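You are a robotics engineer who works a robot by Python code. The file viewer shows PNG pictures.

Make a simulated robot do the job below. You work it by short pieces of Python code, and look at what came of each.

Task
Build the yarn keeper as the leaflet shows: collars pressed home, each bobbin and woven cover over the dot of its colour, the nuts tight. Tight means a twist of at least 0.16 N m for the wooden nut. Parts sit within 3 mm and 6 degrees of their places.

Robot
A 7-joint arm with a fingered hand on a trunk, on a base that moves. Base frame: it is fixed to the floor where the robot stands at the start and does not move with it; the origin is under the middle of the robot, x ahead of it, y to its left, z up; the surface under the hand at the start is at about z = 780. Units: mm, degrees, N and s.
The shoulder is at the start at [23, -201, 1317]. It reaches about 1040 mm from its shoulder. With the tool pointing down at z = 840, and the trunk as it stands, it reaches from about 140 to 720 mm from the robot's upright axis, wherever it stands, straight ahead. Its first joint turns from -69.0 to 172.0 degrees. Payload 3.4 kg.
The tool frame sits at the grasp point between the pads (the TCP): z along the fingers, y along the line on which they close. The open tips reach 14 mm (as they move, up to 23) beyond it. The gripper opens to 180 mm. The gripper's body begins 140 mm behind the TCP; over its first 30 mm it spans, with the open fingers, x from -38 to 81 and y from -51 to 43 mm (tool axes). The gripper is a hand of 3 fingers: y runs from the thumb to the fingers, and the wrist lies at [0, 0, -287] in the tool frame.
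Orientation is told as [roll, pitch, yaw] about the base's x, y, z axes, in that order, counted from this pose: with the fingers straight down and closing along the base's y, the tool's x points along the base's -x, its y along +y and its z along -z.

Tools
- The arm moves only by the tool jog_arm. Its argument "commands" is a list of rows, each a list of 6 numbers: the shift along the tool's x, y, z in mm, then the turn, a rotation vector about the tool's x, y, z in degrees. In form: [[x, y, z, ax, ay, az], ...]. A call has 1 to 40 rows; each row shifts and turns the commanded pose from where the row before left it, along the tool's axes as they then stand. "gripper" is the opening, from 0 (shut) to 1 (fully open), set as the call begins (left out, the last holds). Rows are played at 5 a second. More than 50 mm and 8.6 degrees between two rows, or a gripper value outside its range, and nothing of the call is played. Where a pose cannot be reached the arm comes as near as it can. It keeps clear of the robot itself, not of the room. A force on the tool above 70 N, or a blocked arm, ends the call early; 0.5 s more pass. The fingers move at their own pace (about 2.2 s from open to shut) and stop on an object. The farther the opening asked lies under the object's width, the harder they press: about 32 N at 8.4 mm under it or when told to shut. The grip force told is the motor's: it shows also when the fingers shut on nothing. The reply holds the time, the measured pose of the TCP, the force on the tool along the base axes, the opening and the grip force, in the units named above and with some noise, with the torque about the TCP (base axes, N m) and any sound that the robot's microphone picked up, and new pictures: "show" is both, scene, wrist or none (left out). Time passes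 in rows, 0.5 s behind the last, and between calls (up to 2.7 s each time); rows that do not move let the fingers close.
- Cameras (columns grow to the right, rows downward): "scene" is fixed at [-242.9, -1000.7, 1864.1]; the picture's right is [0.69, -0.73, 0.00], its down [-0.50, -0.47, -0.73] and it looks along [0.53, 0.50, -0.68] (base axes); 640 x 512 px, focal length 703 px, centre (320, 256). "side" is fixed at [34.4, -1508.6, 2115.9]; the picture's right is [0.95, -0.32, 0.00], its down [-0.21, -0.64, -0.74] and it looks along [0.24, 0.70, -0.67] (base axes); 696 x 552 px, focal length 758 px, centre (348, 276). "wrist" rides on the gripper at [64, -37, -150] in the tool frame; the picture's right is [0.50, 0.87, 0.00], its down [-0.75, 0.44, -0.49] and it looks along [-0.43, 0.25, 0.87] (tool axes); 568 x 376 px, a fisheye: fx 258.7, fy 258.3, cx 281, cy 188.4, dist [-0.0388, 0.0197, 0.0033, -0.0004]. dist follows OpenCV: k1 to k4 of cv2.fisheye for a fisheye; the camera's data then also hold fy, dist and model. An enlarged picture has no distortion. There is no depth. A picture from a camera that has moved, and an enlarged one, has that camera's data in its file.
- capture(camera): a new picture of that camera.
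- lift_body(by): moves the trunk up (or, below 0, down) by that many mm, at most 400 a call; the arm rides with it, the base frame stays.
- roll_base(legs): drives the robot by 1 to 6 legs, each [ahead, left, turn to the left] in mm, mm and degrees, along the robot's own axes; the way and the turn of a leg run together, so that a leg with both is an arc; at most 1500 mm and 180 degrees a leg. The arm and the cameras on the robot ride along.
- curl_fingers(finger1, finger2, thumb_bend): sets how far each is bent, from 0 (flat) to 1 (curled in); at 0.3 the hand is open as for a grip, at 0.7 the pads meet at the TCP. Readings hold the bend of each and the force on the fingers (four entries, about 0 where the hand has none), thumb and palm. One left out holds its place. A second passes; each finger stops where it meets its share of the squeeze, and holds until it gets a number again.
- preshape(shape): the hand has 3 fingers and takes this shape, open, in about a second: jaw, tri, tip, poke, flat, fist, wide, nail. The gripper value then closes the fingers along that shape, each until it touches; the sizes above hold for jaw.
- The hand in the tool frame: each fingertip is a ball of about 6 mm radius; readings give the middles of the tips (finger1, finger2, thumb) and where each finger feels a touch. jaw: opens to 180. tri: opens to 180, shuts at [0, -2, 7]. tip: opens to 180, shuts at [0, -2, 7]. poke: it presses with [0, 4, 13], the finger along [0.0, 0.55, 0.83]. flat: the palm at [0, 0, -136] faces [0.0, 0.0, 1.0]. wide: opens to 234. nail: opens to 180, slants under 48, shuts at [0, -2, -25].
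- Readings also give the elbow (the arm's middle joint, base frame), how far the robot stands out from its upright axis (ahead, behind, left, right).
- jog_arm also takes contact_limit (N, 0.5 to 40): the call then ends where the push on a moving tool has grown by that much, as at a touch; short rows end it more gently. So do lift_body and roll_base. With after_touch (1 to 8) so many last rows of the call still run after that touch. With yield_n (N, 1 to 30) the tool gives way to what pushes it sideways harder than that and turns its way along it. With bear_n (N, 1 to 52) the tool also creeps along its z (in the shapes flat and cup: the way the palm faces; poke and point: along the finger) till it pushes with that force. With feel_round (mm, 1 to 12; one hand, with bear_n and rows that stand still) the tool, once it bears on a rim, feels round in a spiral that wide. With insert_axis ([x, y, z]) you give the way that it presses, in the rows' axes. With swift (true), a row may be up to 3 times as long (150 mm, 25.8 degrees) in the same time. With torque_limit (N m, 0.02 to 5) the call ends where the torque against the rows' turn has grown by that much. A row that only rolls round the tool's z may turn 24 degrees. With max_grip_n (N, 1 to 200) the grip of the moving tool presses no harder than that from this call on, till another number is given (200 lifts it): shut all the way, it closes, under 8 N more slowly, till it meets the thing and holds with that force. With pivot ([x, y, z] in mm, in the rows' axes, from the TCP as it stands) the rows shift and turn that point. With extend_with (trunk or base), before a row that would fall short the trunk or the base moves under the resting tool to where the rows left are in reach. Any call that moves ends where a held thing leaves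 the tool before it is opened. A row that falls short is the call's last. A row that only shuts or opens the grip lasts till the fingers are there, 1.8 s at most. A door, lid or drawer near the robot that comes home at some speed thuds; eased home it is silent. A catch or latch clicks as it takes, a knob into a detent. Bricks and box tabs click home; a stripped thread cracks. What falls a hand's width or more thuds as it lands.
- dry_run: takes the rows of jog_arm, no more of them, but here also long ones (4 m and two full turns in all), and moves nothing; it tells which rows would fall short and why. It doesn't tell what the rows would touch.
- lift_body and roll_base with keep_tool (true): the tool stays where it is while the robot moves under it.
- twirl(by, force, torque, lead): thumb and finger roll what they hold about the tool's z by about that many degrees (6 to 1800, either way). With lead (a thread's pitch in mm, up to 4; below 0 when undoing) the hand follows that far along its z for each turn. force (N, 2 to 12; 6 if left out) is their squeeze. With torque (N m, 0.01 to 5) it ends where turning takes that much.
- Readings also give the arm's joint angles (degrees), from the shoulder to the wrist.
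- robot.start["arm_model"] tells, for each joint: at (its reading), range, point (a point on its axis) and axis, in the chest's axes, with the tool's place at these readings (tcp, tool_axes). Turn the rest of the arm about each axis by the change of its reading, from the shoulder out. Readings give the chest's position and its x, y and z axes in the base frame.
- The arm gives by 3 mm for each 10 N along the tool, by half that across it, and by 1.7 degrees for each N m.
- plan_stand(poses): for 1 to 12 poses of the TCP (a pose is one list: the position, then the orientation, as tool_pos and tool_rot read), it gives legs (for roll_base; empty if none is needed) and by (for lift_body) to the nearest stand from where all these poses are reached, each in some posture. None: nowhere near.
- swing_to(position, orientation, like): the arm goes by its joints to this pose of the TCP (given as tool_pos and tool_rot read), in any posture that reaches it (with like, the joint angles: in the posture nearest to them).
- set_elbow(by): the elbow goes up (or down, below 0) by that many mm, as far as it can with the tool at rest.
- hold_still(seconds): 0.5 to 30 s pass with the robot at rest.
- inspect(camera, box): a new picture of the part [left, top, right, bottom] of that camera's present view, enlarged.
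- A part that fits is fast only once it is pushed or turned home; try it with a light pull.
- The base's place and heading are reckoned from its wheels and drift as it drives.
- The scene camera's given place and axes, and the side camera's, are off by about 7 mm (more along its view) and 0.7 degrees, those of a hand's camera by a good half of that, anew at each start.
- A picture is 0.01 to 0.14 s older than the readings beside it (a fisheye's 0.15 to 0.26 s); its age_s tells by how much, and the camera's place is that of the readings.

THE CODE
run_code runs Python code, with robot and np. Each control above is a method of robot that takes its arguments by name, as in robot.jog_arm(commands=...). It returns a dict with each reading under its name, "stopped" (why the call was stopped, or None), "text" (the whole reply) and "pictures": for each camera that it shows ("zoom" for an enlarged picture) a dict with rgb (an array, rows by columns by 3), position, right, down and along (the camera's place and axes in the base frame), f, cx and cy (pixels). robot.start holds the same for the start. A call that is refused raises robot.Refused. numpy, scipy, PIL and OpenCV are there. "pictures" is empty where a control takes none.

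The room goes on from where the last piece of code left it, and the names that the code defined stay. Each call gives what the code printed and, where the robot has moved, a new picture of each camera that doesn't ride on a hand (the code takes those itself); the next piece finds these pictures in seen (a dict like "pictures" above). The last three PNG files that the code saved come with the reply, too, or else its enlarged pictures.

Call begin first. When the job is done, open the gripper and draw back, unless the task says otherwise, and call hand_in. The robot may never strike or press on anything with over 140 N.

Request:
begin()

```text
The code runs in /workdir/runs/start0.
clock: 0.0
tool_pos: [365.2, -571.5, 1108.0]
tool_rot: [-0.1, 0.1, 0.1]
ft_force: [0.2, -1.1, 0.4]
wrist_torque: [-0.03, -0.05, -0.01]
opening: 179.9
finger_force: 0.0
shape: jaw
bend: [0.3, 0.3, 0.3]
finger forces: [0.1, 0.0, 0.0, 0.0, 0.0, 0.1]
fingertips: [[82.8, 49.4, 7.0], [-83.3, 47.5, 7.1], [0.2, -96.0, 6.9]]
joint angles: [66.7, 98.8, -55.9, 116.6, 97.6, -97.9, -70.8]
elbow: [-0.1, -584.9, 1346.8]
trunk travel left (down, up): [-423.0, 119.0]
robot x, y, heading: [3.2, -0.6, -0.1]
stands out: [457.0, 289.0, 269.0, 674.0]
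chest position: [4.9, -8.1, 1316.6]
chest axes: [[0.9999, 0.0001, -0.0102], [0.0, 1.0, 0.0064], [0.0102, -0.0064, 0.9999]]
at 0 s; pictures: scene, side
```

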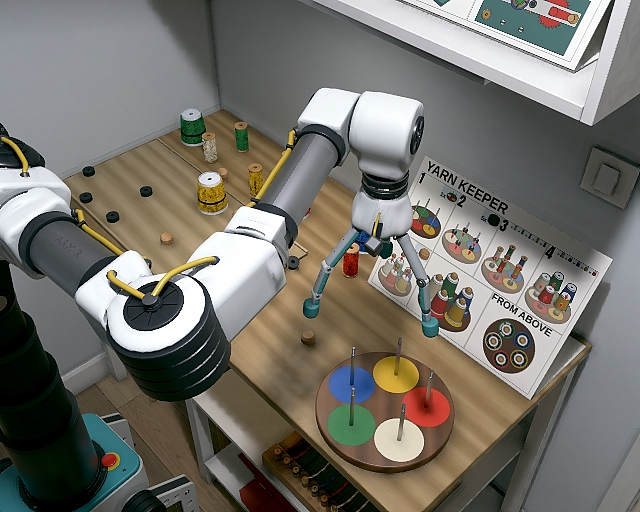

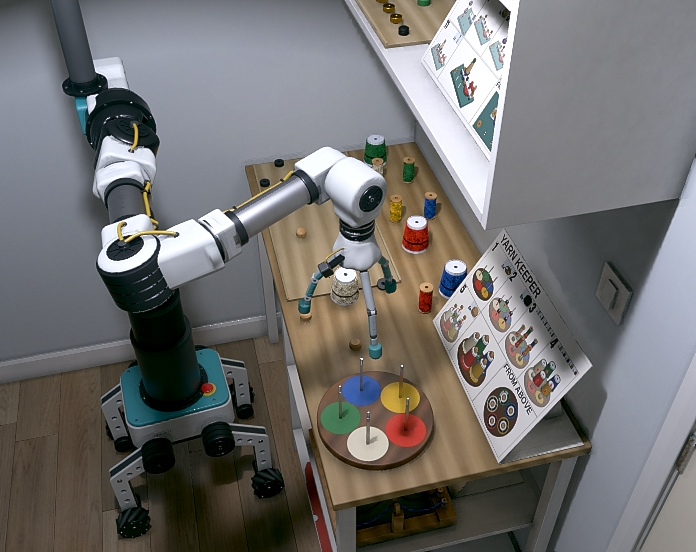

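```python
from PIL import Image
import os
print(robot.start.keys())
print(robot.start['arm_model'])
def save(p,name):
    Image.fromarray(p['rgb']).save(name)
r=robot.inspect(camera='scene',box=[360,150,620,405])
print(r['text'])
save(r['pictures']['zoom'],'a.png')
print({k:v for k,v in r['pictures']['zoom'].items() if k!='rgb'}, r['pictures']['zoom']['rgb'].shape)
r=robot.inspect(camera='side',box=[240,120,480,360])
save(r['pictures']['zoom'],'b.png')
r=robot.capture(camera='wrist')
save(r['pictures']['wrist'],'c.png')
print({k:v for k,v in r['pictures']['wrist'].items() if k!='rgb'})
```

```text
dict_keys(['stopped', 'text', 'clock', 'tool_pos', 'tool_rot', 'ft_force', 'wrist_torque', 'opening', 'finger_force', 'shape', 'bend', 'finger forces', 'fingertips', 'joint angles', 'elbow', 'trunk travel left (down, up)', 'robot x, y, heading', 'stands out', 'chest position', 'chest axes', 'pictures', 'arm_model'])
{'at': [66.7, 98.85, -55.88, 116.61, 97.6, -97.92, -70.76], 'range': [[-66.0, 170.0], [-23.0, 147.0], [-147.0, 147.0], [2.0, 144.0], [-164.0, 164.0], [-115.0, 115.0], [-172.0, 172.0]], 'point': [[18.4, -117.6, 1.3], [18.4, -192.5, 1.8], [2.1, -306.5, 9.6], [-4.7, -576.6, 33.8], [111.3, -569.3, 54.8], [358.6, -552.4, 90.4], [359.2, -553.1, 35.4]], 'axis': [[-0.0001, -1.0, 0.0064], [-0.3945, -0.0059, -0.9189], [-0.1414, -0.9877, 0.067], [-0.1827, 0.0926, 0.9788], [0.9332, 0.3295, 0.143], [0.3308, -0.9436, 0.0158], [0.0102, -0.0131, -0.9999]], 'slides': [False, False, False, False, False, False, False], 'tcp': [361.6, -556.1, -196.8], 'tool_axes': [[-0.9999, -0.0015, -0.0102], [-0.0014, 0.9999, -0.0132], [0.0102, -0.0131, -0.9999]]}
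2.01 times; it has an f, cx and cy of its own
{'position': array([ -242.9, -1000.7,  1864.1]), 'right': array([ 0.6851, -0.7285,  0.    ]), 'down': array([-0.4966, -0.467 , -0.7316]), 'along': array([ 0.533 ,  0.5012, -0.6817]), 'f': 1412.2, 'cx': -2.5, 'cy': 212.8, 'age_s': 0.115} (512, 640, 3)
{'position': array([ 301.3, -606.8, 1257.7]), 'right': array([-5.019e-01,  8.648e-01,  8.000e-04]), 'down': array([0.753 , 0.4366, 0.4924]), 'along': array([ 0.4255,  0.2477, -0.8704]), 'f': 258.7, 'cx': 281.0, 'cy': 188.4, 'fy': 258.3, 'dist': array([-0.0388,  0.0197,  0.0033, -0.0004]), 'model': 'fisheye', 'age_s': 0.236}
at 0 s; pictures: a.png, b.png, c.png
```

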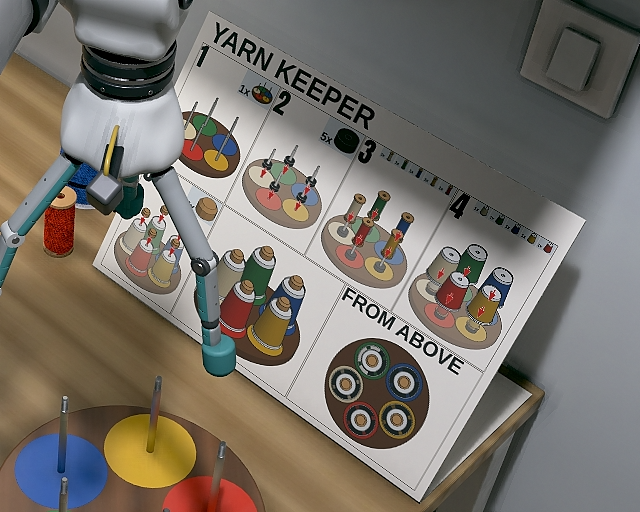

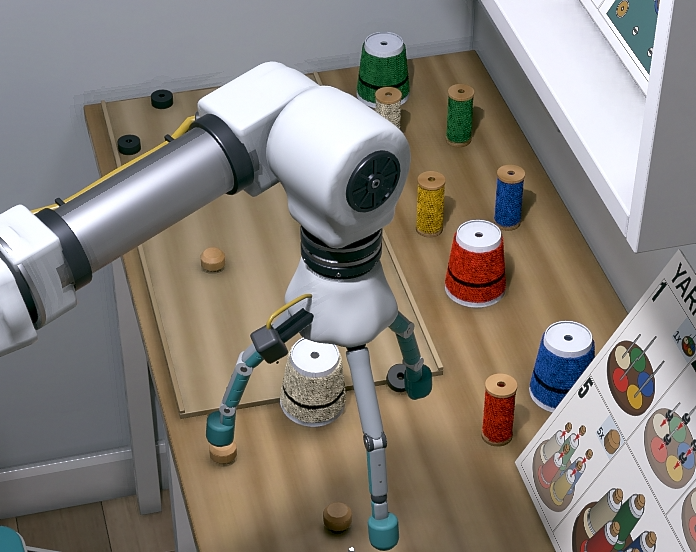

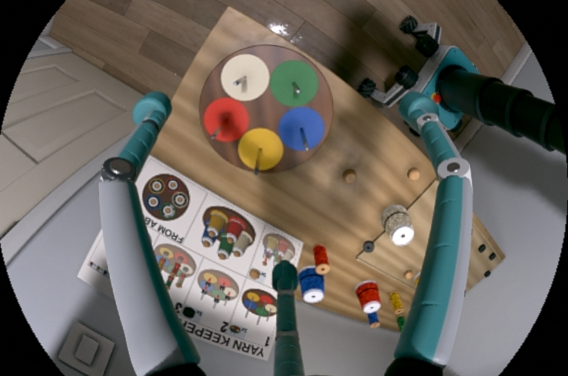

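```python
r=robot.inspect(camera='scene',box=[415,160,525,265])
save(r['pictures']['zoom'],'a.png')
r=robot.inspect(camera='scene',box=[490,215,610,335])
save(r['pictures']['zoom'],'b.png')
r=robot.inspect(camera='side',box=[430,250,560,400])
save(r['pictures']['zoom'],'c.png')
```

```text
at 0 s; pictures: a.png, b.png, c.png
```

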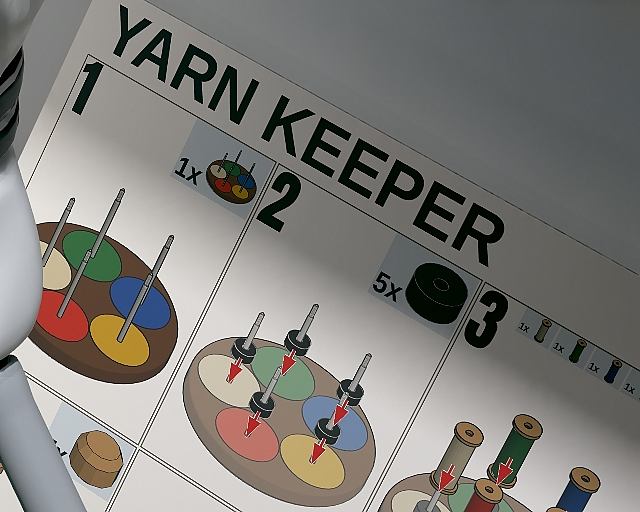

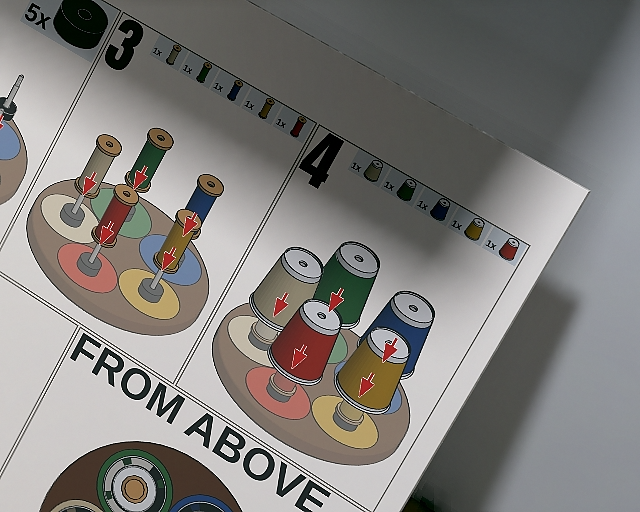

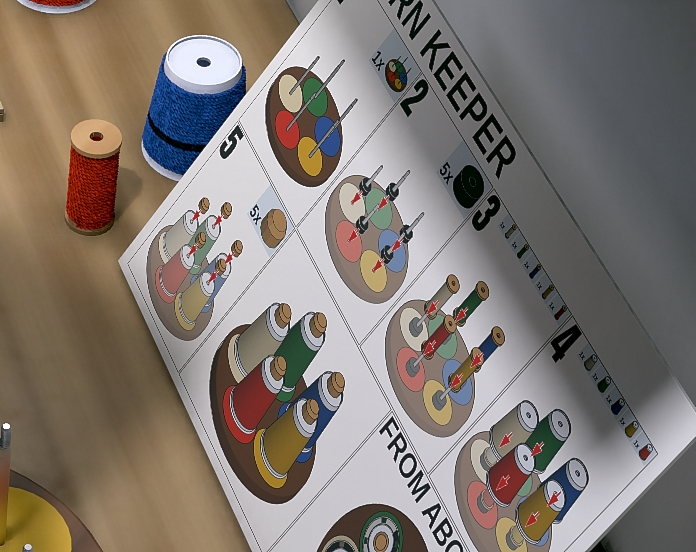

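```python
import cv2
from scipy.spatial.transform import Rotation as Rot
np.set_printoptions(precision=2,suppress=True,linewidth=150)
R0=np.diag([-1.,1,-1])
def rpy2R(rpy): return Rot.from_euler('xyz',rpy,degrees=True).as_matrix()@R0
def R2rpy(R): return Rot.from_matrix(R@R0.T).as_euler('xyz',degrees=True)
def camR(p): return np.array([p['right'],p['down'],p['along']],float)
def ray(p,u,v):
    if p.get('model')=='fisheye':
        x=(u-p['cx'])/p['f']; y=(v-p['cy'])/p['fy']; td=np.hypot(x,y); t=td
        k=p['dist']
        for i in range(20):
            t=td/(1+k[0]*t**2+k[1]*t**4+k[2]*t**6+k[3]*t**8)
        d=np.array([np.sin(t)*x/max(td,1e-9),np.sin(t)*y/max(td,1e-9),np.cos(t)])
    else:
        d=np.array([(u-p['cx'])/p['f'],(v-p['cy'])/p['f'],1.])
    d=camR(p).T@d
    return np.array(p['position'],float),d/np.linalg.norm(d)
def proj(p,X):
    X=np.asarray(X,float)
    c=(X-np.array(p['position']))@camR(p).T
    if p.get('model')=='fisheye':
        r=np.hypot(c[...,0],c[...,1]); t=np.arctan2(r,c[...,2]); k=p['dist']
        td=t*(1+k[0]*t**2+k[1]*t**4+k[2]*t**6+k[3]*t**8)
        return np.stack([p['cx']+p['f']*td*c[...,0]/np.maximum(r,1e-9),p['cy']+p['fy']*td*c[...,1]/np.maximum(r,1e-9)],-1)
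    return np.stack([p['cx']+p['f']*c[...,0]/c[...,2],p['cy']+p['f']*c[...,1]/c[...,2]],-1)
def onz(p,u,v,z):
    o,d=ray(p,u,v); return o+d*(z-o[2])/d[2]
def tri(obs):
    A=np.zeros((3,3));b=np.zeros(3);L=[]
    for p,u,v in obs:
        o,d=ray(p,u,v);M=np.eye(3)-np.outer(d,d);A+=M;b+=M@o;L.append((o,M))
    X=np.linalg.solve(A,b)
    return X,[float(np.round(np.linalg.norm(M@(X-o)),2)) for o,M in L]
def zoom(cam,box,name=None):
    r=robot.inspect(camera=cam,box=[int(b) for b in box]); p=r['pictures']['zoom']
    if name: save(p,name)
    return p
S0=robot.start['pictures']['scene']; D0=robot.start['pictures']['side']
zs=zoom('scene',[300,330,470,480],'a.png')
zd=zoom('side',[305,345,445,475],'b.png')
z3=zoom('scene',[60,95,290,260],'c.png')
```

```text
at 0 s; pictures: a.png, b.png, c.png
```

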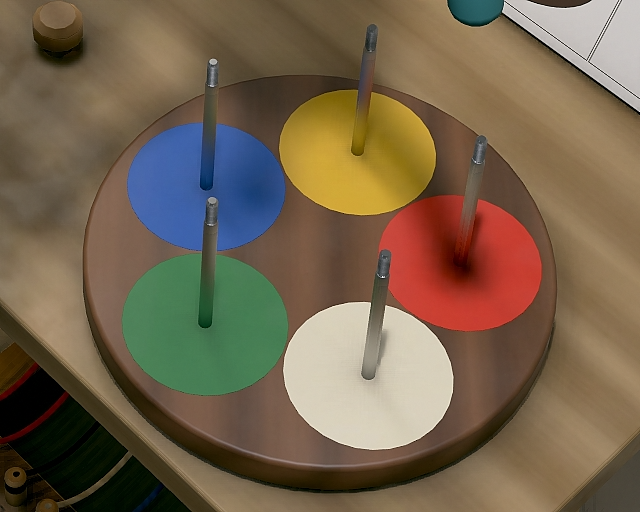

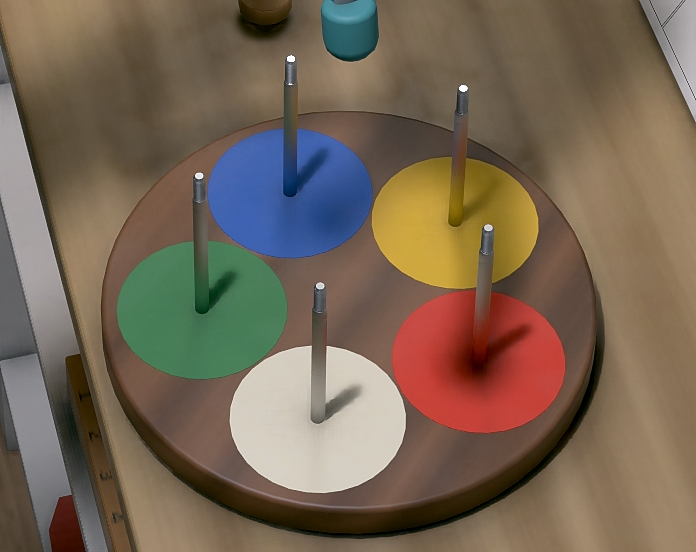

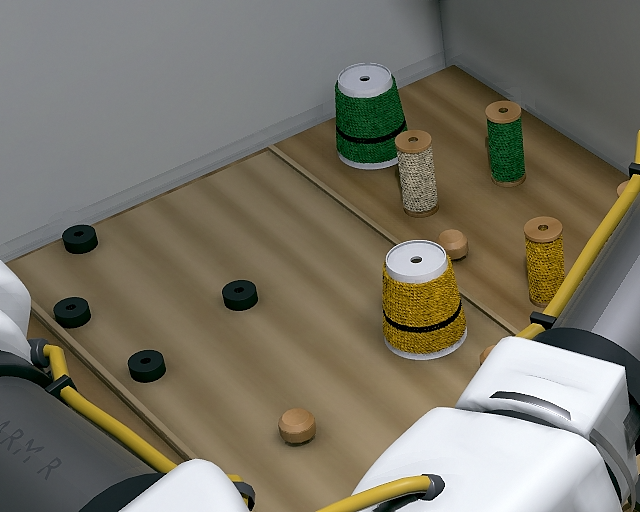

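```python
pins_s={'blue':((213,61),(207,187)),'yellow':((373,27),(357.5,152)),'red':((482,138),(460,263)),'white':((385,252),(368,376)),'green':((212.5,200),(205,324))}
pins_d={'blue':((291,58.5),(290,192)),'yellow':((463,88.5),(455,222)),'red':((488,228),(479,361)),'white':((320,286),(318,419)),'green':((199,176),(202,310))}
for k in pins_s:
    for i in (0,1):
        print(k,i,*tri([(zs,*pins_s[k][i]),(zd,*pins_d[k][i])]))
print('table corners')
print(tri([(S0,220,110),(D0,414,141)]))
print(tri([(S0,592,344),(D0,591,447)]))
print(onz(D0,333,508,780),onz(D0,246,165,780))
print('cabinet corner',tri([(S0,590,125),(D0,486,229)]))
print('leaflet',tri([(S0,368,281),(D0,433,322)]),tri([(S0,530,399),(D0,499,462)]),tri([(S0,612,259),(D0,592,365)]),tri([(S0,427,156),(D0,504,229)]))
for n,uv in dict(c1=(80,238),c2=(72,312),c3=(146,366),c4=(240,294),n1=(297,426),ycov=(424,335),gcov=(370,150),wb=(420,207),gb=(508,177)).items(): print(n,onz(z3,*uv,785))
```

```text
blue 0 [ 410.49 -470.81  862.09] [8.18, 8.18]
blue 1 [ 410.13 -471.53  753.56] [9.66, 9.66]
yellow 0 [ 486.11 -520.32  865.17] [8.07, 8.07]
yellow 1 [ 486.78 -519.51  755.12] [9.17, 9.17]
red 0 [ 463.12 -610.53  868.98] [8.07, 8.07]
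red 1 [ 463.86 -609.96  758.87] [9.38, 9.38]
white 0 [ 373.25 -617.56  868.65] [8.43, 8.43]
white 1 [ 373.39 -617.56  759.16] [9.73, 9.73]
green 0 [ 340.06 -532.34  865.33] [8.53, 8.53]
green 1 [ 340.25 -531.83  755.16] [9.59, 9.59]
table corners
(array([988.53, 605.38, 661.23]), [8.07, 8.07])
(array([ 836.67, -761.48,  737.09]), [6.33, 6.33])
[ 259.72 -743.01  780.  ] [364.58 483.33 780.  ]
cabinet corner (array([ 508.64, -737.89, 1406.8 ]), [4.2, 4.2])
leaflet (array([ 668.34, -294.3 ,  724.69]), [6.27, 6.27]) (array([ 624.15, -739.89,  745.55]), [9.35, 9.35]) (array([ 776.91, -751.46, 1014.75]), [6.78, 6.78]) (array([ 817.06, -314.57, 1005.49]), [6.26, 6.26])
c1 [425.89 449.04 785.  ]
c2 [358.61 358.96 785.  ]
c3 [360.21 248.11 785.  ]
c4 [476.53 271.54 785.  ]
n1 [401.02  91.23 785.  ]
ycov [551.58 106.42 785.  ]
gcov [703.6  366.72 785.  ]
wb [674.57 256.89 785.  ]
gb [765.26 233.19 785.  ]
at 0 s; pictures: none, as the robot has not moved
```

```python
AM=robot.start['arm_model']
ST={'r':robot.start}
def upd(r):
    if 'tool_pos' in r: ST['r']=r
    return r
def pos(): return np.array(ST['r']['tool_pos'],float)
def rot(): return rpy2R(ST['r']['tool_rot'])
def brief(r=None):
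    r=r or ST['r']
    print('t',r['clock'],'pos',r['tool_pos'],'rot',r['tool_rot'],'F',r['ft_force'],'T',r['wrist_torque'],'open',r['opening'],'ff',r['finger_force'],'stop',r['stopped'])
def jog(rows,**k):
    return upd(robot.jog_arm(commands=[[float(x) for x in row] for row in rows],**k))
def rows_to(p0,Ra,p1,Rb,step=40,ang=8,n=None):
    rv=Rot.from_matrix(Ra.T@Rb).as_rotvec()
    if n is None: n=int(max(1,np.ceil(np.linalg.norm(p1-p0)/step),np.ceil(np.degrees(np.linalg.norm(rv))/ang)))
    rows=[];R=Ra.copy();dR=Rot.from_rotvec(rv/n).as_matrix()
    for i in range(n):
        rows.append(list(R.T@(p1-p0)/n)+list(np.degrees(rv/n)));R=R@dR
    return rows
for i in range(6):
    r=upd(robot.hold_still(seconds=0.5)); brief(); 
print(r['text'])
```

```text
t 0.5 pos [364.9, -571.4, 1108.5] rot [-0.1, 0.1, 0.1] F [0.2, -0.3, 0.2] T [-0.01, 0.0, -0.02] open 179.9 ff 0.2 stop None
t 1.0 pos [365.0, -571.5, 1108.5] rot [-0.1, 0.1, 0.1] F [-0.4, -1.3, -0.1] T [0.05, 0.02, 0.0] open 179.9 ff 0.0 stop None
t 1.5 pos [364.9, -571.4, 1108.5] rot [-0.1, 0.1, 0.1] F [0.5, -0.6, -0.4] T [-0.01, -0.03, 0.0] open 179.9 ff 0.0 stop None
t 2.0 pos [364.9, -571.4, 1108.5] rot [-0.1, 0.1, 0.1] F [-1.1, -0.1, -0.2] T [0.01, 0.02, -0.01] open 179.9 ff 0.0 stop None
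t 2.5 pos [364.9, -571.4, 1108.5] rot [-0.1, 0.1, 0.1] F [0.0, -0.3, 0.7] T [-0.03, 0.01, 0.0] open 179.9 ff 0.1 stop None
t 3.1 pos [364.9, -571.5, 1108.5] rot [-0.1, 0.1, 0.1] F [-0.5, 0.7, 0.4] T [0.01, 0.0, -0.02] open 179.9 ff 0.1 stop None
clock: 3.1
tool_pos: [364.9, -571.5, 1108.5]
tool_rot: [-0.1, 0.1, 0.1]
ft_force: [-0.5, 0.7, 0.4]
mean force: [0.08, 0.09, -0.27]
wrist_torque: [0.01, 0.0, -0.02]
opening: 179.9
finger_force: 0.1
shape: jaw
bend: [0.3, 0.3, 0.3]
finger forces: [0.0, 0.0, 0.0, 0.1, 0.0, 0.1]
fingertips: [[82.8, 49.4, 7.0], [-83.3, 47.5, 7.1], [0.2, -96.0, 6.9]]
joint angles: [66.7, 98.8, -55.8, 116.6, 97.7, -98.0, -70.8]
elbow: [-0.1, -584.9, 1346.8]
trunk travel left (down, up): [-423.0, 119.0]
robot x, y, heading: [3.2, -0.6, -0.1]
stands out: [457.0, 289.0, 269.0, 674.0]
chest position: [4.9, -8.1, 1316.6]
chest axes: [[0.9999, 0.0001, -0.0102], [0.0, 1.0, 0.0064], [0.0102, -0.0064, 0.9999]]
at 3 s; pictures: scene, side
```

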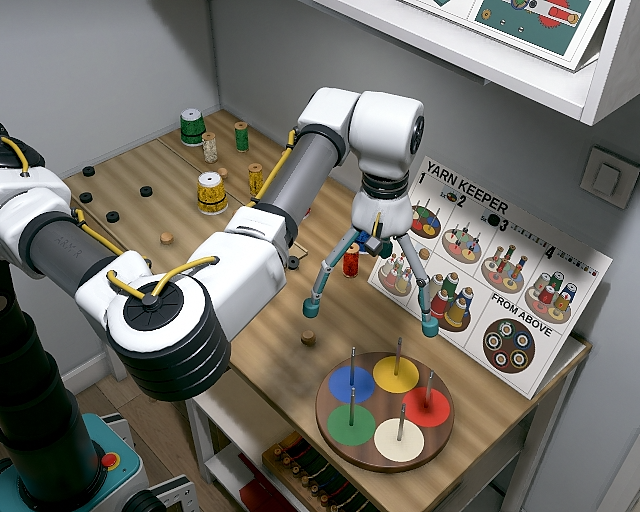

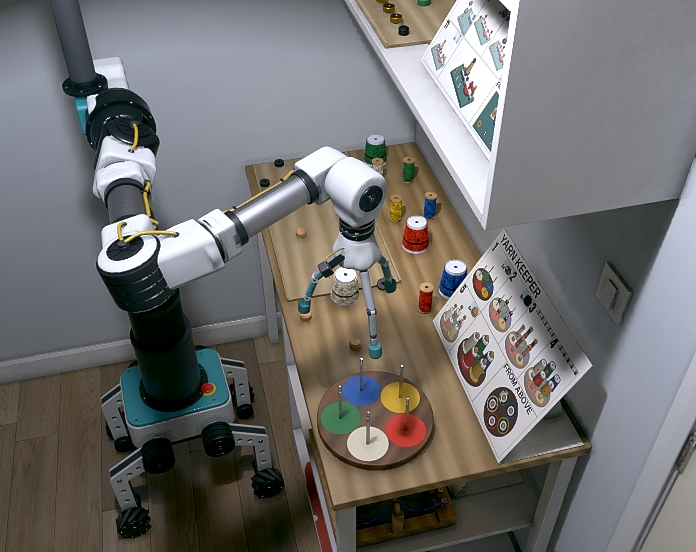

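```python
def Rz(yaw): return rpy2R([0,0,yaw])
def move(p,yaw=None,R=None,step=40,ang=8,fix=1,tol=0.4,**k):
    p=np.array(p,float)
    if R is None: R=Rz(yaw) if yaw is not None else rot()
    rows=rows_to(pos(),rot(),p,R,step,ang)
    for i in range(0,len(rows),39):
        r=jog(rows[i:i+39]+[[0]*6],**k)
        if r['stopped']: print('STOP',r['stopped']); return r
    for i in range(fix):
        e=np.linalg.norm(p-pos()); ea=np.degrees(np.linalg.norm(Rot.from_matrix(rot().T@R).as_rotvec()))
        if e<tol and ea<0.25: break
        if e>15: print('far off',e,ea); break
        k2={a:b for a,b in k.items() if a!='gripper'}
        r=jog(rows_to(pos(),rot(),p,R,step,ang)+[[0]*6],**k2)
    return r
def wrist(name=None):
    r=robot.capture(camera='wrist'); p=r['pictures']['wrist']; p['tp']=pos(); p['tR']=rot()
    if name: save(p,name)
    return p
r=move([385,-555,1000],yaw=0,fix=0); brief()
r=move([385,-555,1000],yaw=0,fix=1); brief()
print(r['text'])
w=wrist('a.png')
z=zoom('wrist',[180,40,380,220],'b.png')
print({k:v for k,v in z.items() if k!='rgb'},z['rgb'].shape)
```

```text
t 5.0 pos [382.9, -551.4, 1003.4] rot [-0.1, 0.1, 0.1] F [0.2, 0.5, -0.1] T [0.0, -0.02, -0.01] open 179.9 ff 0.1 stop None
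t 6.3 pos [387.1, -555.7, 997.5] rot [-0.1, 0.1, 0.1] F [0.7, -0.3, -0.2] T [0.0, -0.01, -0.01] open 179.9 ff 0.1 stop None
clock: 6.3
tool_pos: [387.1, -555.7, 997.5]
tool_rot: [-0.1, 0.1, 0.1]
ft_force: [0.7, -0.3, -0.2]
wrist_torque: [0.0, -0.01, -0.01]
opening: 179.9
finger_force: 0.1
shape: jaw
bend: [0.3, 0.3, 0.3]
finger forces: [0.1, 0.0, 0.0, 0.0, 0.0, 0.0]
fingertips: [[82.8, 49.4, 7.0], [-83.3, 47.5, 7.1], [0.2, -96.0, 6.9]]
joint angles: [58.2, 95.9, -64.4, 116.9, 89.5, -82.9, -68.3]
elbow: [22.9, -587.2, 1333.9]
joints allow a turn about the tool's z of: [240.0, -100.0]
trunk travel left (down, up): [-423.0, 119.0]
robot x, y, heading: [3.2, -0.6, -0.1]
stands out: [478.0, 289.0, 269.0, 664.0]
chest position: [5.0, -8.0, 1316.6]
chest axes: [[0.9999, 0.0001, -0.0103], [0.0, 1.0, 0.0064], [0.0103, -0.0064, 0.9999]]
{'position': array([ 322.5, -592. , 1145.9]), 'right': array([-0.5 ,  0.87,  0.  ]), 'down': array([0.75, 0.44, 0.49]), 'along': array([ 0.42,  0.25, -0.87]), 'f': 601.6, 'cx': 287.1, 'cy': 456.0, 'age_s': 0.237} (568, 568, 3)
at 6 s; pictures: scene, side, a.png, b.png
```

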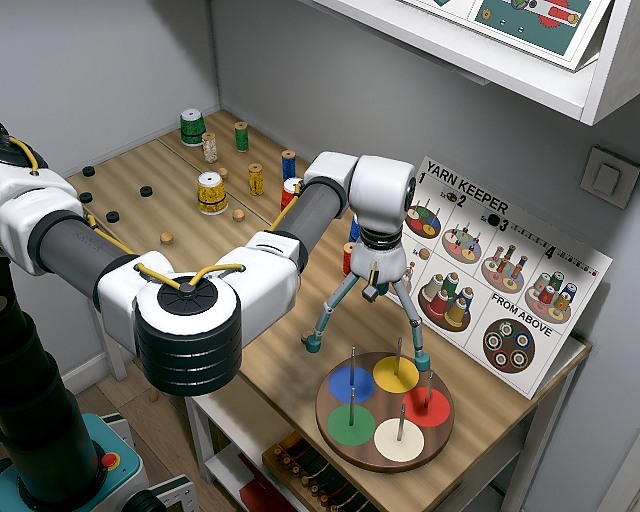

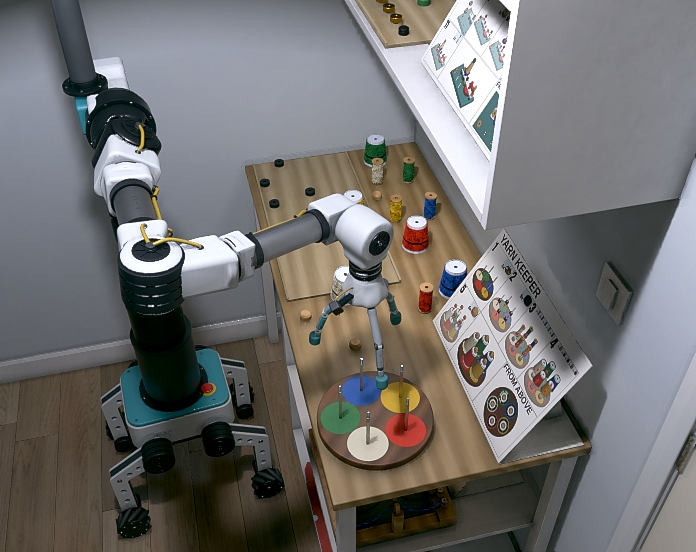

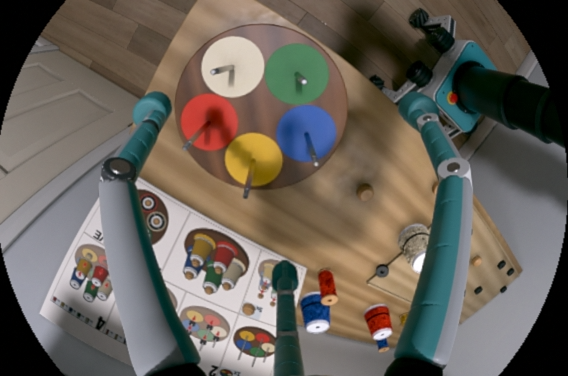

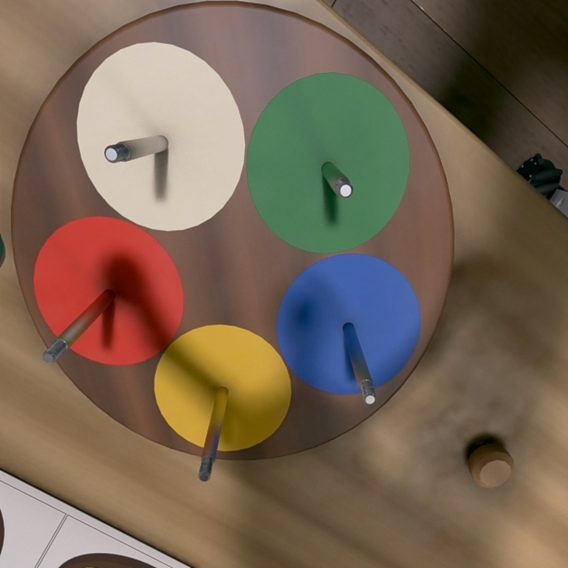

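```python
for i in range(3):
    r=upd(robot.hold_still(seconds=0.7)); brief()
def jb(d,n=1,z=0,**k):
    R=rot(); return jog([list(R.T@np.array(d,float)/n)+[0,0,0]]*n+[[0]*6]*z,**k)
for d in ([0,0,0],[1,0,0],[1,0,0],[1,0,0],[-1,0,0],[-1,0,0],[-1,0,0],[0,1,0],[0,1,0],[0,-1,0],[0,-1,0],[0,20,0],[0,0,0],[0,0,0],[0,-20,0],[0,0,0],[0,0,0]):
    jb(d); print(d,end=' '); brief()
```

```text
t 7.0 pos [386.9, -554.8, 998.9] rot [0.4, -0.1, -0.4] F [0.3, 0.4, -0.1] T [-0.05, 0.0, 0.02] open 179.9 ff 0.0 stop None
t 7.7 pos [386.7, -554.8, 999.3] rot [0.4, -0.1, -0.4] F [0.7, -0.5, 1.4] T [-0.01, 0.01, -0.01] open 179.9 ff 0.0 stop None
t 8.4 pos [386.7, -554.8, 999.2] rot [0.4, -0.1, -0.4] F [0.2, 0.1, 0.8] T [-0.02, 0.01, 0.02] open 179.9 ff 0.0 stop None
[0, 0, 0] t 8.7 pos [386.7, -554.8, 999.2] rot [0.4, -0.1, -0.4] F [-0.5, 0.8, -0.3] T [0.0, -0.01, 0.04] open 179.9 ff 0.0 stop None
[1, 0, 0] t 9.3 pos [388.2, -554.5, 998.2] rot [0.4, -0.1, -0.4] F [0.2, 0.3, 1.2] T [0.01, 0.0, 0.08] open 179.9 ff 0.0 stop None
[1, 0, 0] t 9.9 pos [387.5, -555.7, 998.2] rot [0.4, -0.1, -0.4] F [-0.3, -1.0, -0.8] T [-0.05, 0.02, 0.01] open 179.9 ff 0.0 stop None
[1, 0, 0] t 10.4 pos [389.5, -554.2, 998.5] rot [0.4, -0.1, -0.4] F [-0.7, -0.2, 0.6] T [0.01, 0.0, 0.01] open 179.9 ff 0.1 stop None
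[-1, 0, 0] t 11.0 pos [387.3, -553.8, 997.2] rot [0.4, -0.1, -0.4] F [-0.9, -1.2, 0.1] T [0.01, -0.02, 0.05] open 179.9 ff 0.0 stop None
[-1, 0, 0] t 11.6 pos [387.8, -555.0, 998.4] rot [0.4, -0.1, -0.4] F [0.5, -0.5, 0.3] T [0.02, -0.01, 0.01] open 179.9 ff 0.2 stop None
[-1, 0, 0] t 11.8 pos [387.7, -555.0, 998.2] rot [0.4, -0.1, -0.4] F [-0.2, -0.2, 0.0] T [0.01, 0.03, -0.03] open 179.9 ff 0.0 stop None
[0, 1, 0] t 12.4 pos [387.9, -555.1, 998.2] rot [0.4, -0.1, -0.4] F [-0.7, -0.3, -0.2] T [0.0, -0.01, 0.0] open 179.9 ff 0.0 stop None
[0, 1, 0] t 12.9 pos [386.2, -552.3, 997.8] rot [0.4, -0.1, -0.4] F [0.2, -0.3, 0.5] T [0.01, -0.02, 0.0] open 179.9 ff 0.0 stop None
[0, -1, 0] t 13.6 pos [387.5, -554.1, 997.7] rot [0.4, -0.1, -0.4] F [-0.2, -0.7, 0.1] T [0.03, -0.01, -0.01] open 179.9 ff 0.1 stop None
[0, -1, 0] t 14.0 pos [387.8, -555.1, 998.4] rot [0.4, -0.1, -0.4] F [-0.2, 0.2, 0.2] T [0.0, 0.0, 0.02] open 179.9 ff 0.1 stop None
[0, 20, 0] t 14.9 pos [386.1, -536.1, 997.5] rot [0.4, -0.1, -0.4] F [-0.3, 0.2, -0.2] T [0.02, 0.03, 0.0] open 179.9 ff 0.1 stop None
[0, 0, 0] t 15.1 pos [385.9, -535.8, 997.2] rot [0.4, -0.1, -0.4] F [0.3, 0.8, -0.5] T [-0.04, -0.01, -0.02] open 179.9 ff 0.0 stop None
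[0, 0, 0] t 15.4 pos [385.8, -535.9, 997.2] rot [0.4, -0.1, -0.4] F [0.0, 0.1, 0.4] T [0.01, -0.01, -0.01] open 179.9 ff 0.1 stop None
[0, -20, 0] t 16.1 pos [387.4, -555.2, 998.5] rot [0.5, -0.1, -0.4] F [-0.2, -0.6, 0.5] T [-0.02, -0.01, -0.02] open 179.9 ff 0.1 stop None
[0, 0, 0] t 16.4 pos [387.4, -555.2, 998.7] rot [0.4, -0.1, -0.4] F [0.0, -0.3, -0.1] T [0.03, 0.02, -0.01] open 179.9 ff 0.0 stop None
[0, 0, 0] t 16.7 pos [387.4, -555.1, 998.7] rot [0.4, -0.1, -0.4] F [0.4, -0.9, 0.6] T [0.04, 0.01, -0.02] open 179.9 ff 0.1 stop None
at 17 s; pictures: scene, side
```

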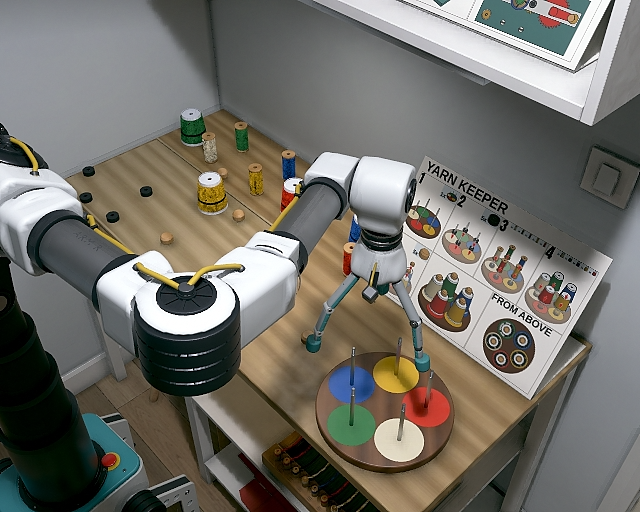

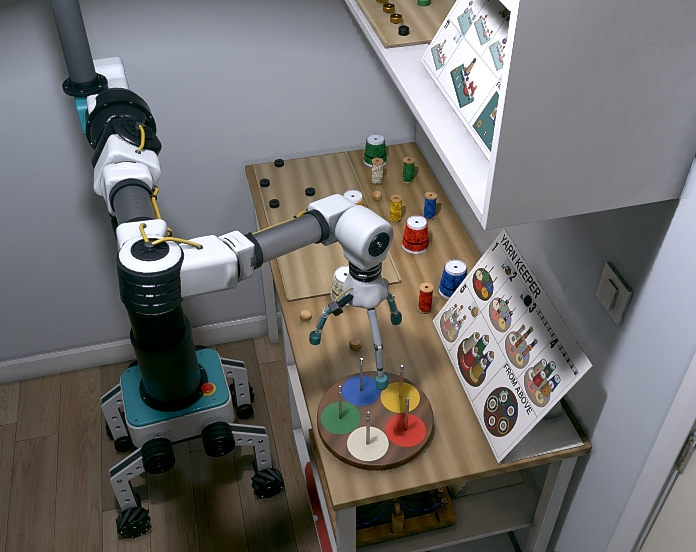

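```python
CMD={'p':pos()+0,'R':rpy2R([0.3,-0.1,-0.3])}
def sync(): CMD['p']=pos(); CMD['R']=rot()
def jog(rows,**k):
    rows=[[float(x) for x in row] for row in rows]
    r=upd(robot.jog_arm(commands=rows,**k))
    if r['stopped'] or any(a in k for a in ('bear_n','yield_n')): sync()
    else:
        for row in rows:
            CMD['p']=CMD['p']+CMD['R']@np.array(row[:3]); CMD['R']=CMD['R']@Rot.from_rotvec(np.radians(row[3:])).as_matrix()
    return r
def hold(s=0.5): return upd(robot.hold_still(seconds=s))
def angerr(Ra,Rb): return np.degrees(np.linalg.norm(Rot.from_matrix(Ra.T@Rb).as_rotvec()))
def move(p,yaw=None,R=None,step=30,ang=8,settle=0.6,**k):
    p=np.array(p,float)
    if R is None: R=Rz(yaw) if yaw is not None else CMD['R']
    rows=rows_to(CMD['p'],CMD['R'],p,R,step,ang)
    for i in range(0,len(rows),40):
        r=jog(rows[i:i+40],**k)
        if r['stopped']: print('STOP',r['stopped']); return r
    if settle: hold(settle)
    e=np.linalg.norm(pos()-p)
    if e>6 and settle: print('OFF',pos()-p)
    return r
CAL=[]
def wz(X,half,name=None):
    # enlarged wrist picture around world point X
    w=wrist(); u,v=proj(w,X)
    b=[u-half,v-half,u+half,v+half]
    dx=max(0,-b[0])-max(0,b[2]-568); dy=max(0,-b[1])-max(0,b[3]-376)
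    b=[b[0]+dx,b[1]+dy,b[2]+dx,b[3]+dy]
    p=zoom('wrist',np.round(b),name); p['tp']=pos(); p['tR']=rot(); p['full']=w
    return p
def montage(ps,name,cols=3,size=400):
    ims=[cv2.resize(p['rgb'] if isinstance(p,dict) else p,(size,size),interpolation=cv2.INTER_AREA) for p in ps]
    while len(ims)%cols: ims.append(np.zeros_like(ims[0]))
    Image.fromarray(np.vstack([np.hstack(ims[i:i+cols]) for i in range(0,len(ims),cols)])).save(name)
C0=np.array([400,-545,795.])
for p,rpy in [([400,-545,990],[0,0,0]),([400,-545,990],[0,0,60]),([400,-545,990],[0,0,-60]),([400,-545,990],[0,0,-120]),([400,-545,990],[0,0,-180]),([400,-545,940],[0,0,-120])]:
    move(p,R=rpy2R(rpy),settle=1.5); brief()
    CAL.append(wz(C0,95 if p[2]>950 else 110))
montage(CAL,'a.png')
```

```text
t 19.2 pos [400.0, -544.1, 989.8] rot [-0.3, -0.2, 0.1] F [-0.1, -0.1, 0.1] T [0.0, 0.0, 0.01] open 179.9 ff 0.1 stop None
t 22.8 pos [399.2, -544.0, 990.1] rot [-0.2, 0.1, 60.1] F [0.3, -0.3, -0.4] T [0.02, -0.01, -0.01] open 179.9 ff 0.1 stop None
t 27.8 pos [399.6, -546.5, 990.0] rot [0.3, -0.4, -59.9] F [-0.4, -1.0, -0.3] T [0.02, -0.04, 0.03] open 179.9 ff 0.0 stop None
t 31.4 pos [399.7, -546.2, 990.1] rot [-0.1, -0.2, -119.6] F [-0.7, 0.0, -0.7] T [0.01, 0.07, -0.01] open 179.9 ff 0.0 stop None
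t 35.1 pos [399.3, -545.6, 990.9] rot [0.1, 0.0, -179.6] F [-0.5, -0.9, -0.3] T [0.03, 0.0, 0.0] open 179.9 ff 0.1 stop None
t 38.8 pos [399.4, -545.0, 941.8] rot [0.3, 0.0, -119.8] F [0.1, 0.3, 0.1] T [0.01, -0.02, 0.02] open 179.9 ff 0.1 stop None
at 39 s; pictures: scene, side, a.png
```

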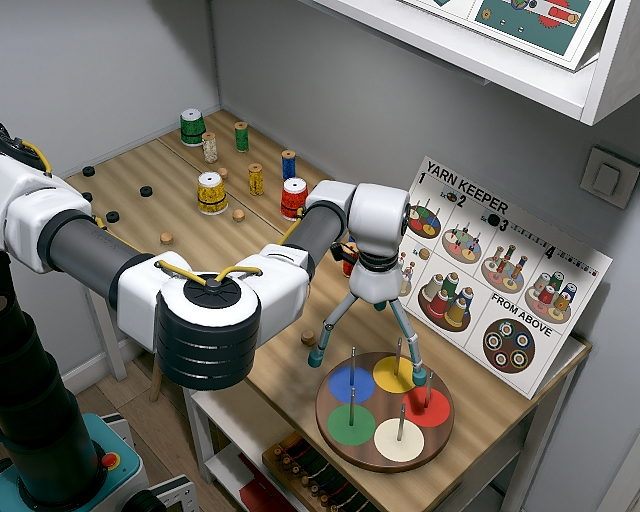

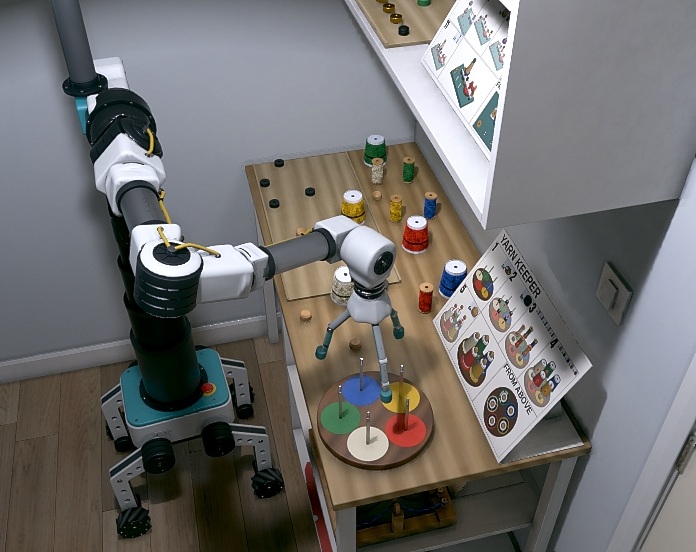

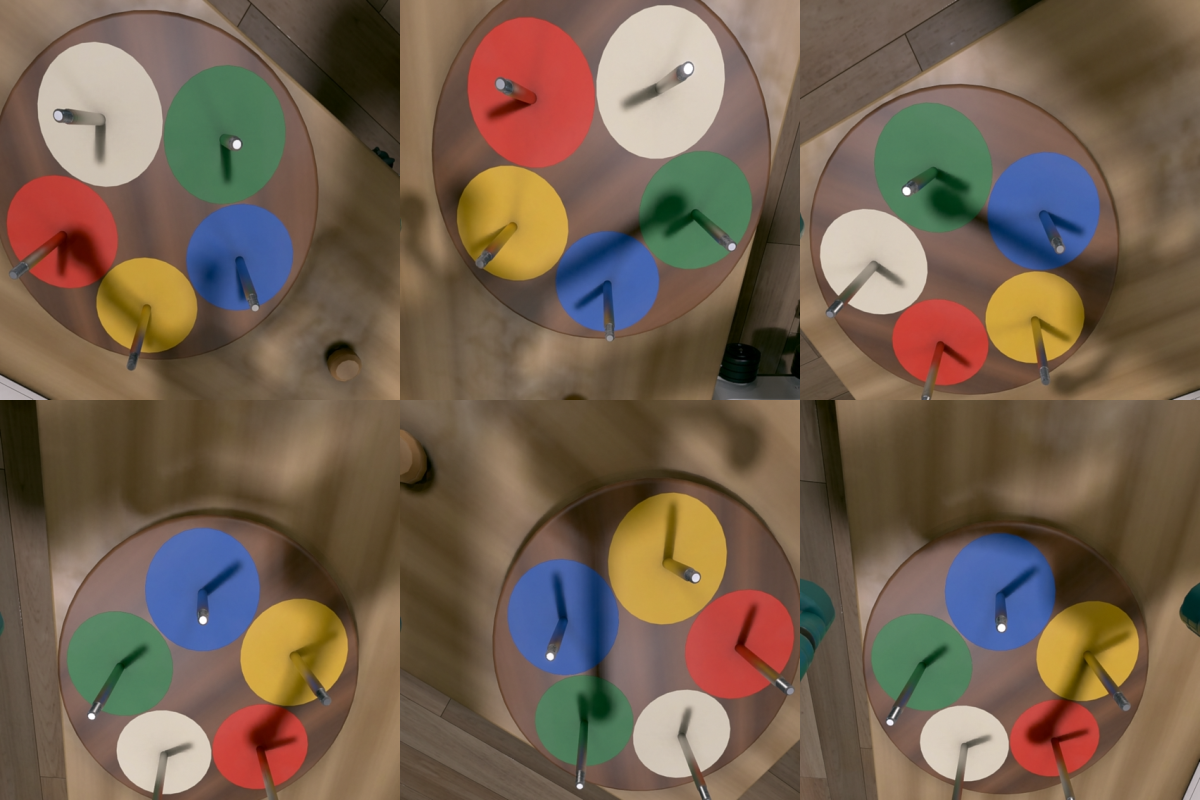

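```python
C0=np.array([385,-565,795.])
for p,rpy in [([385,-565,975],[14,0,-90]),([385,-565,975],[-14,0,-90]),([385,-565,975],[0,14,-60]),([385,-565,975],[0,-14,-60]),([400,-480,975],[0,0,-60]),([430,-600,975],[0,0,0]),([385,-565,940],[0,0,0])]:
    move(p,R=rpy2R(rpy),settle=1.5); brief()
    CAL.append(wz(C0,100 if p[2]>950 else 115))
from scipy import ndimage as ndi
def colmask(rgb,c):
    hsv=cv2.cvtColor(rgb,cv2.COLOR_RGB2HSV); h,s,v=[hsv[...,i].astype(int) for i in range(3)]
    if c=='red': m=((h<6)|(h>172))&(s>150)&(v>50)
    if c=='yellow': m=(h>17)&(h<30)&(s>165)&(v>70)
    if c=='green': m=(h>50)&(h<85)&(s>70)&(v>25)
    if c=='blue': m=(h>103)&(h<125)&(s>90)&(v>40)
    if c=='white': m=(s<65)&(v>150)&(h>8)&(h<35)
    return m
def dot_edge(p,c,X=None,rad=43):
    m=colmask(p['rgb'],c)
    m=ndi.binary_opening(m,iterations=2)
    lab,n=ndi.label(m)
    if n==0: return None
    sz=ndi.sum(m,lab,range(1,n+1)); m=lab==(1+np.argmax(sz))
    m=ndi.binary_fill_holes(m)
    cs,_=cv2.findContours(m.astype(np.uint8),cv2.RETR_EXTERNAL,cv2.CHAIN_APPROX_NONE)
    c_=max(cs,key=len)[:,0,:].astype(float)
    H,W=m.shape
    c_=c_[(c_[:,0]>2)&(c_[:,0]<W-3)&(c_[:,1]>2)&(c_[:,1]<H-3)]
    return c_[::4]
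COLS=['blue','yellow','red','white','green']
EDG=[{c:dot_edge(p,c) for c in COLS} for p in CAL]
ims=[]
for p,e in zip(CAL,EDG):
    im=p['rgb'].copy()
    for c in COLS:
        for u,v in e[c]: cv2.circle(im,(int(u),int(v)),1,(255,0,255),-1)
    ims.append(im)
montage(ims,'a.png',cols=5,size=300)
```

```text
t 41.9 pos [384.9, -565.2, 973.4] rot [13.9, -0.2, -90.1] F [0.6, -0.5, 0.1] T [-0.02, 0.02, 0.02] open 179.9 ff 0.0 stop None
t 45.0 pos [385.2, -565.5, 974.7] rot [-13.6, 0.0, -90.0] F [-0.5, 0.4, 0.2] T [0.0, 0.02, -0.02] open 179.9 ff 0.1 stop None
t 47.9 pos [385.1, -565.5, 975.0] rot [0.2, 13.6, -60.0] F [-0.3, -0.2, -0.2] T [0.02, 0.02, -0.03] open 179.9 ff 0.0 stop None
t 50.8 pos [384.9, -564.9, 975.7] rot [0.0, -14.3, -60.1] F [0.7, -0.2, -0.1] T [0.03, 0.0, -0.03] open 179.9 ff 0.1 stop None
t 53.7 pos [399.0, -480.8, 975.8] rot [-0.3, -0.4, -59.8] F [-0.2, -0.6, 0.1] T [0.0, -0.04, -0.03] open 179.9 ff 0.0 stop None
t 57.4 pos [428.8, -601.8, 975.5] rot [-0.1, -0.1, -0.1] F [0.1, 0.1, -0.7] T [0.01, 0.03, -0.03] open 179.9 ff 0.1 stop None
t 60.1 pos [385.0, -565.8, 939.6] rot [-0.1, -0.1, -0.1] F [-0.5, 0.6, 0.4] T [0.0, -0.01, -0.03] open 179.9 ff 0.0 stop None
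at 60 s; pictures: scene, side, a.png
```

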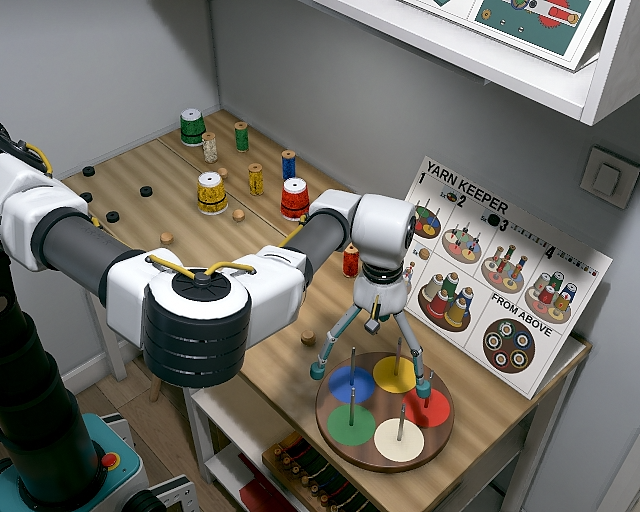

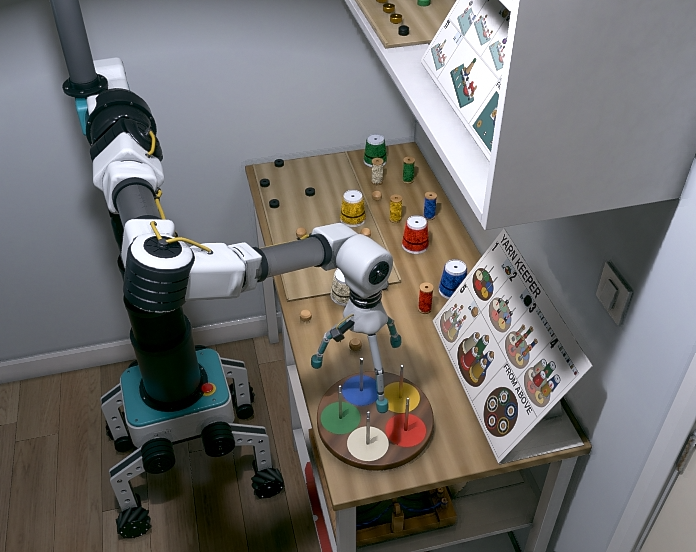

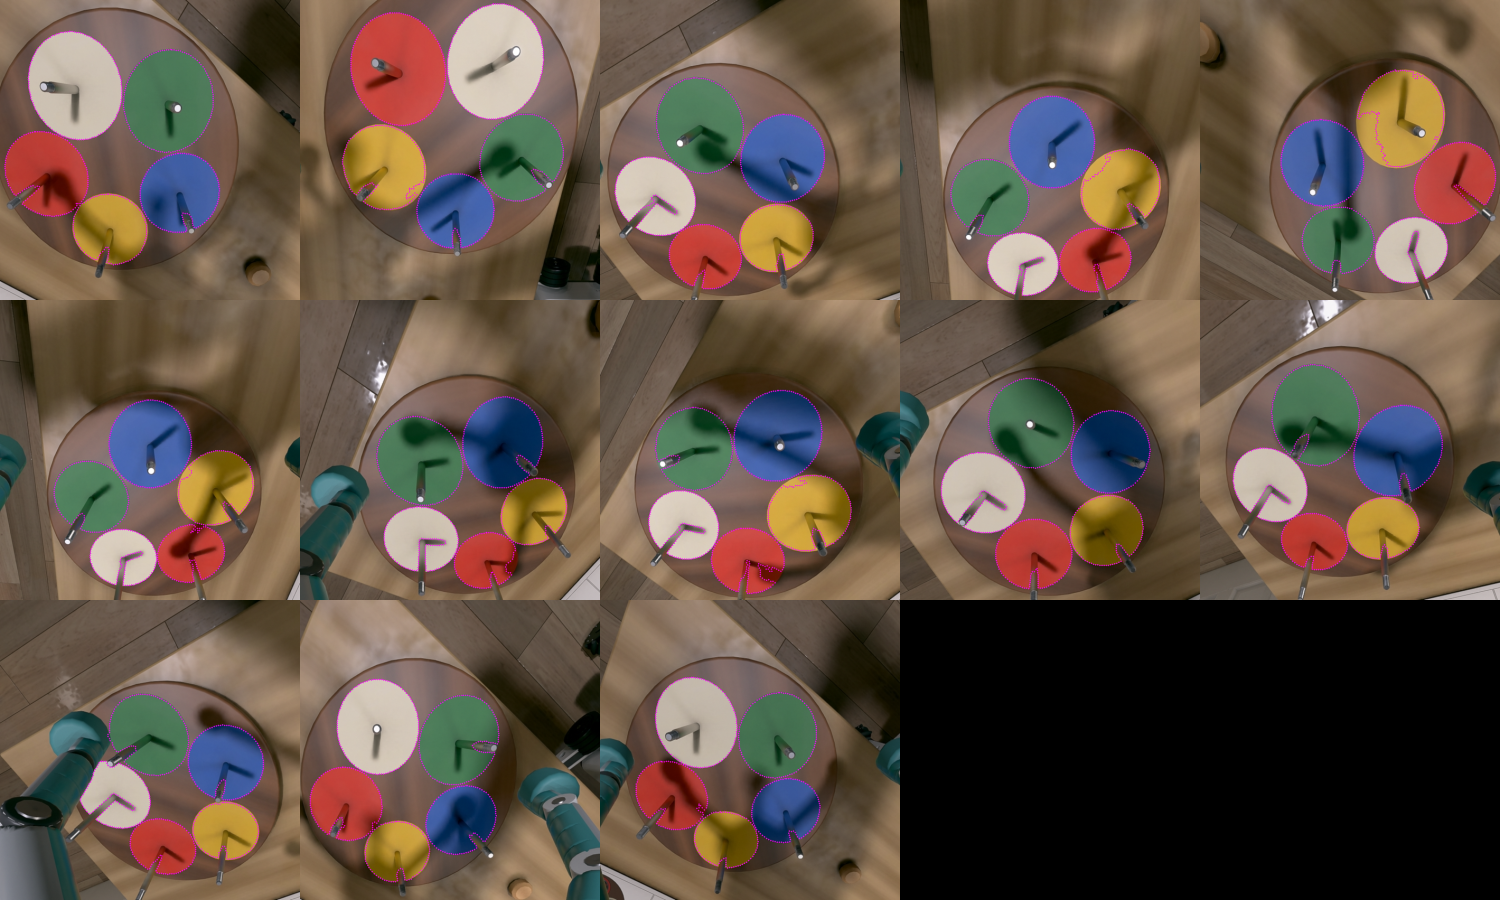

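```python
from scipy.optimize import least_squares
def corr(p,d):
    # d: shift (cam axes), rotvec deg (cam axes)
    q=dict(p); Rc=camR(p).T
    U,_,Vt=np.linalg.svd(Rc); Rc=U@Vt
    q['position']=np.array(p['position'])+Rc@d[:3]
    Rn=Rc@Rot.from_rotvec(np.radians(d[3:6])).as_matrix()
    q['right'],q['down'],q['along']=Rn.T
    return q
def onz_many(p,uv,z):
    d=np.c_[(uv[:,0]-p['cx'])/p['f'],(uv[:,1]-p['cy'])/p['f'],np.ones(len(uv))]@camR(p)
    o=np.array(p['position']); return o+d*((z-o[2])/d[:,2])[:,None]
def res(x,split=False):
    out=[]
    for p,e in zip(CAL,EDG):
        q=corr(p,x[:6]); o=[]
        for i,c in enumerate(COLS):
            P=onz_many(q,e[c],x[6]); o.append(np.linalg.norm(P[:,:2]-x[8+2*i:10+2*i],axis=1)-x[7])
        out.append(np.concatenate(o))
    return out if split else np.concatenate(out)
q=CAL[0]
x0=np.r_[np.zeros(6),795,43,np.concatenate([onz_many(q,EDG[0][c],795)[:,:2].mean(0) for c in COLS])]
s=least_squares(res,x0,loss='soft_l1',f_scale=1.)
s=least_squares(res,s.x,loss='cauchy',f_scale=0.4)
print(s.x[:8]); print(s.x[8:].reshape(5,2))
print([round(float(np.median(np.abs(o))),2) for o in res(s.x,True)])
xs=s.x
# per-view shift
for p,e in zip(CAL,EDG):
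    q=corr(p,xs[:6])
    def f(t):
        return np.concatenate([np.linalg.norm(onz_many(q,e[c],xs[6]+t[2])[:,:2]-xs[8+2*i:10+2*i]-t[:2],axis=1)-xs[7] for i,c in enumerate(COLS)])
    t=least_squares(f,np.zeros(3),loss='cauchy',f_scale=0.3); print(t.x,np.median(np.abs(t.fun)).round(2))
D=xs[8:].reshape(5,2); print(D.mean(0),np.linalg.norm(D-D.mean(0),axis=1))
```

```text
[ -3.64  -0.48  -6.27  -0.03   0.14   0.11 803.35  42.38]
[[ 397.23 -510.23]
 [ 471.18 -555.83]
 [ 450.01 -640.66]
 [ 363.21 -646.52]
 [ 330.67 -565.93]]
[0.77, 0.33, 1.31, 0.65, 0.51, 0.65, 0.57, 0.49, 0.33, 0.78, 0.62, 0.37, 0.32]
[ 0.51 -0.92  0.87] 0.31
[-0.1   0.21  0.54] 0.28
[0.68 1.61 0.01] 0.34
[ 0.77 -0.39 -0.71] 0.42
[ 0.12 -0.51 -0.35] 0.39
[0.16 0.84 0.55] 0.45
[-0.38 -0.48  0.41] 0.35
[-0.36 -0.22 -0.04] 0.35
[-0.18  0.23  0.53] 0.25
[-0.91  0.76  0.76] 0.32
[-0.4  -0.25 -0.14] 0.51
[0.24 0.21 0.17] 0.29
[ 0.07  0.03 -0.05] 0.33
[ 402.46 -583.84] [73.79 74.21 74.1  73.96 73.99]
at 60 s; pictures: none, as the robot has not moved
```

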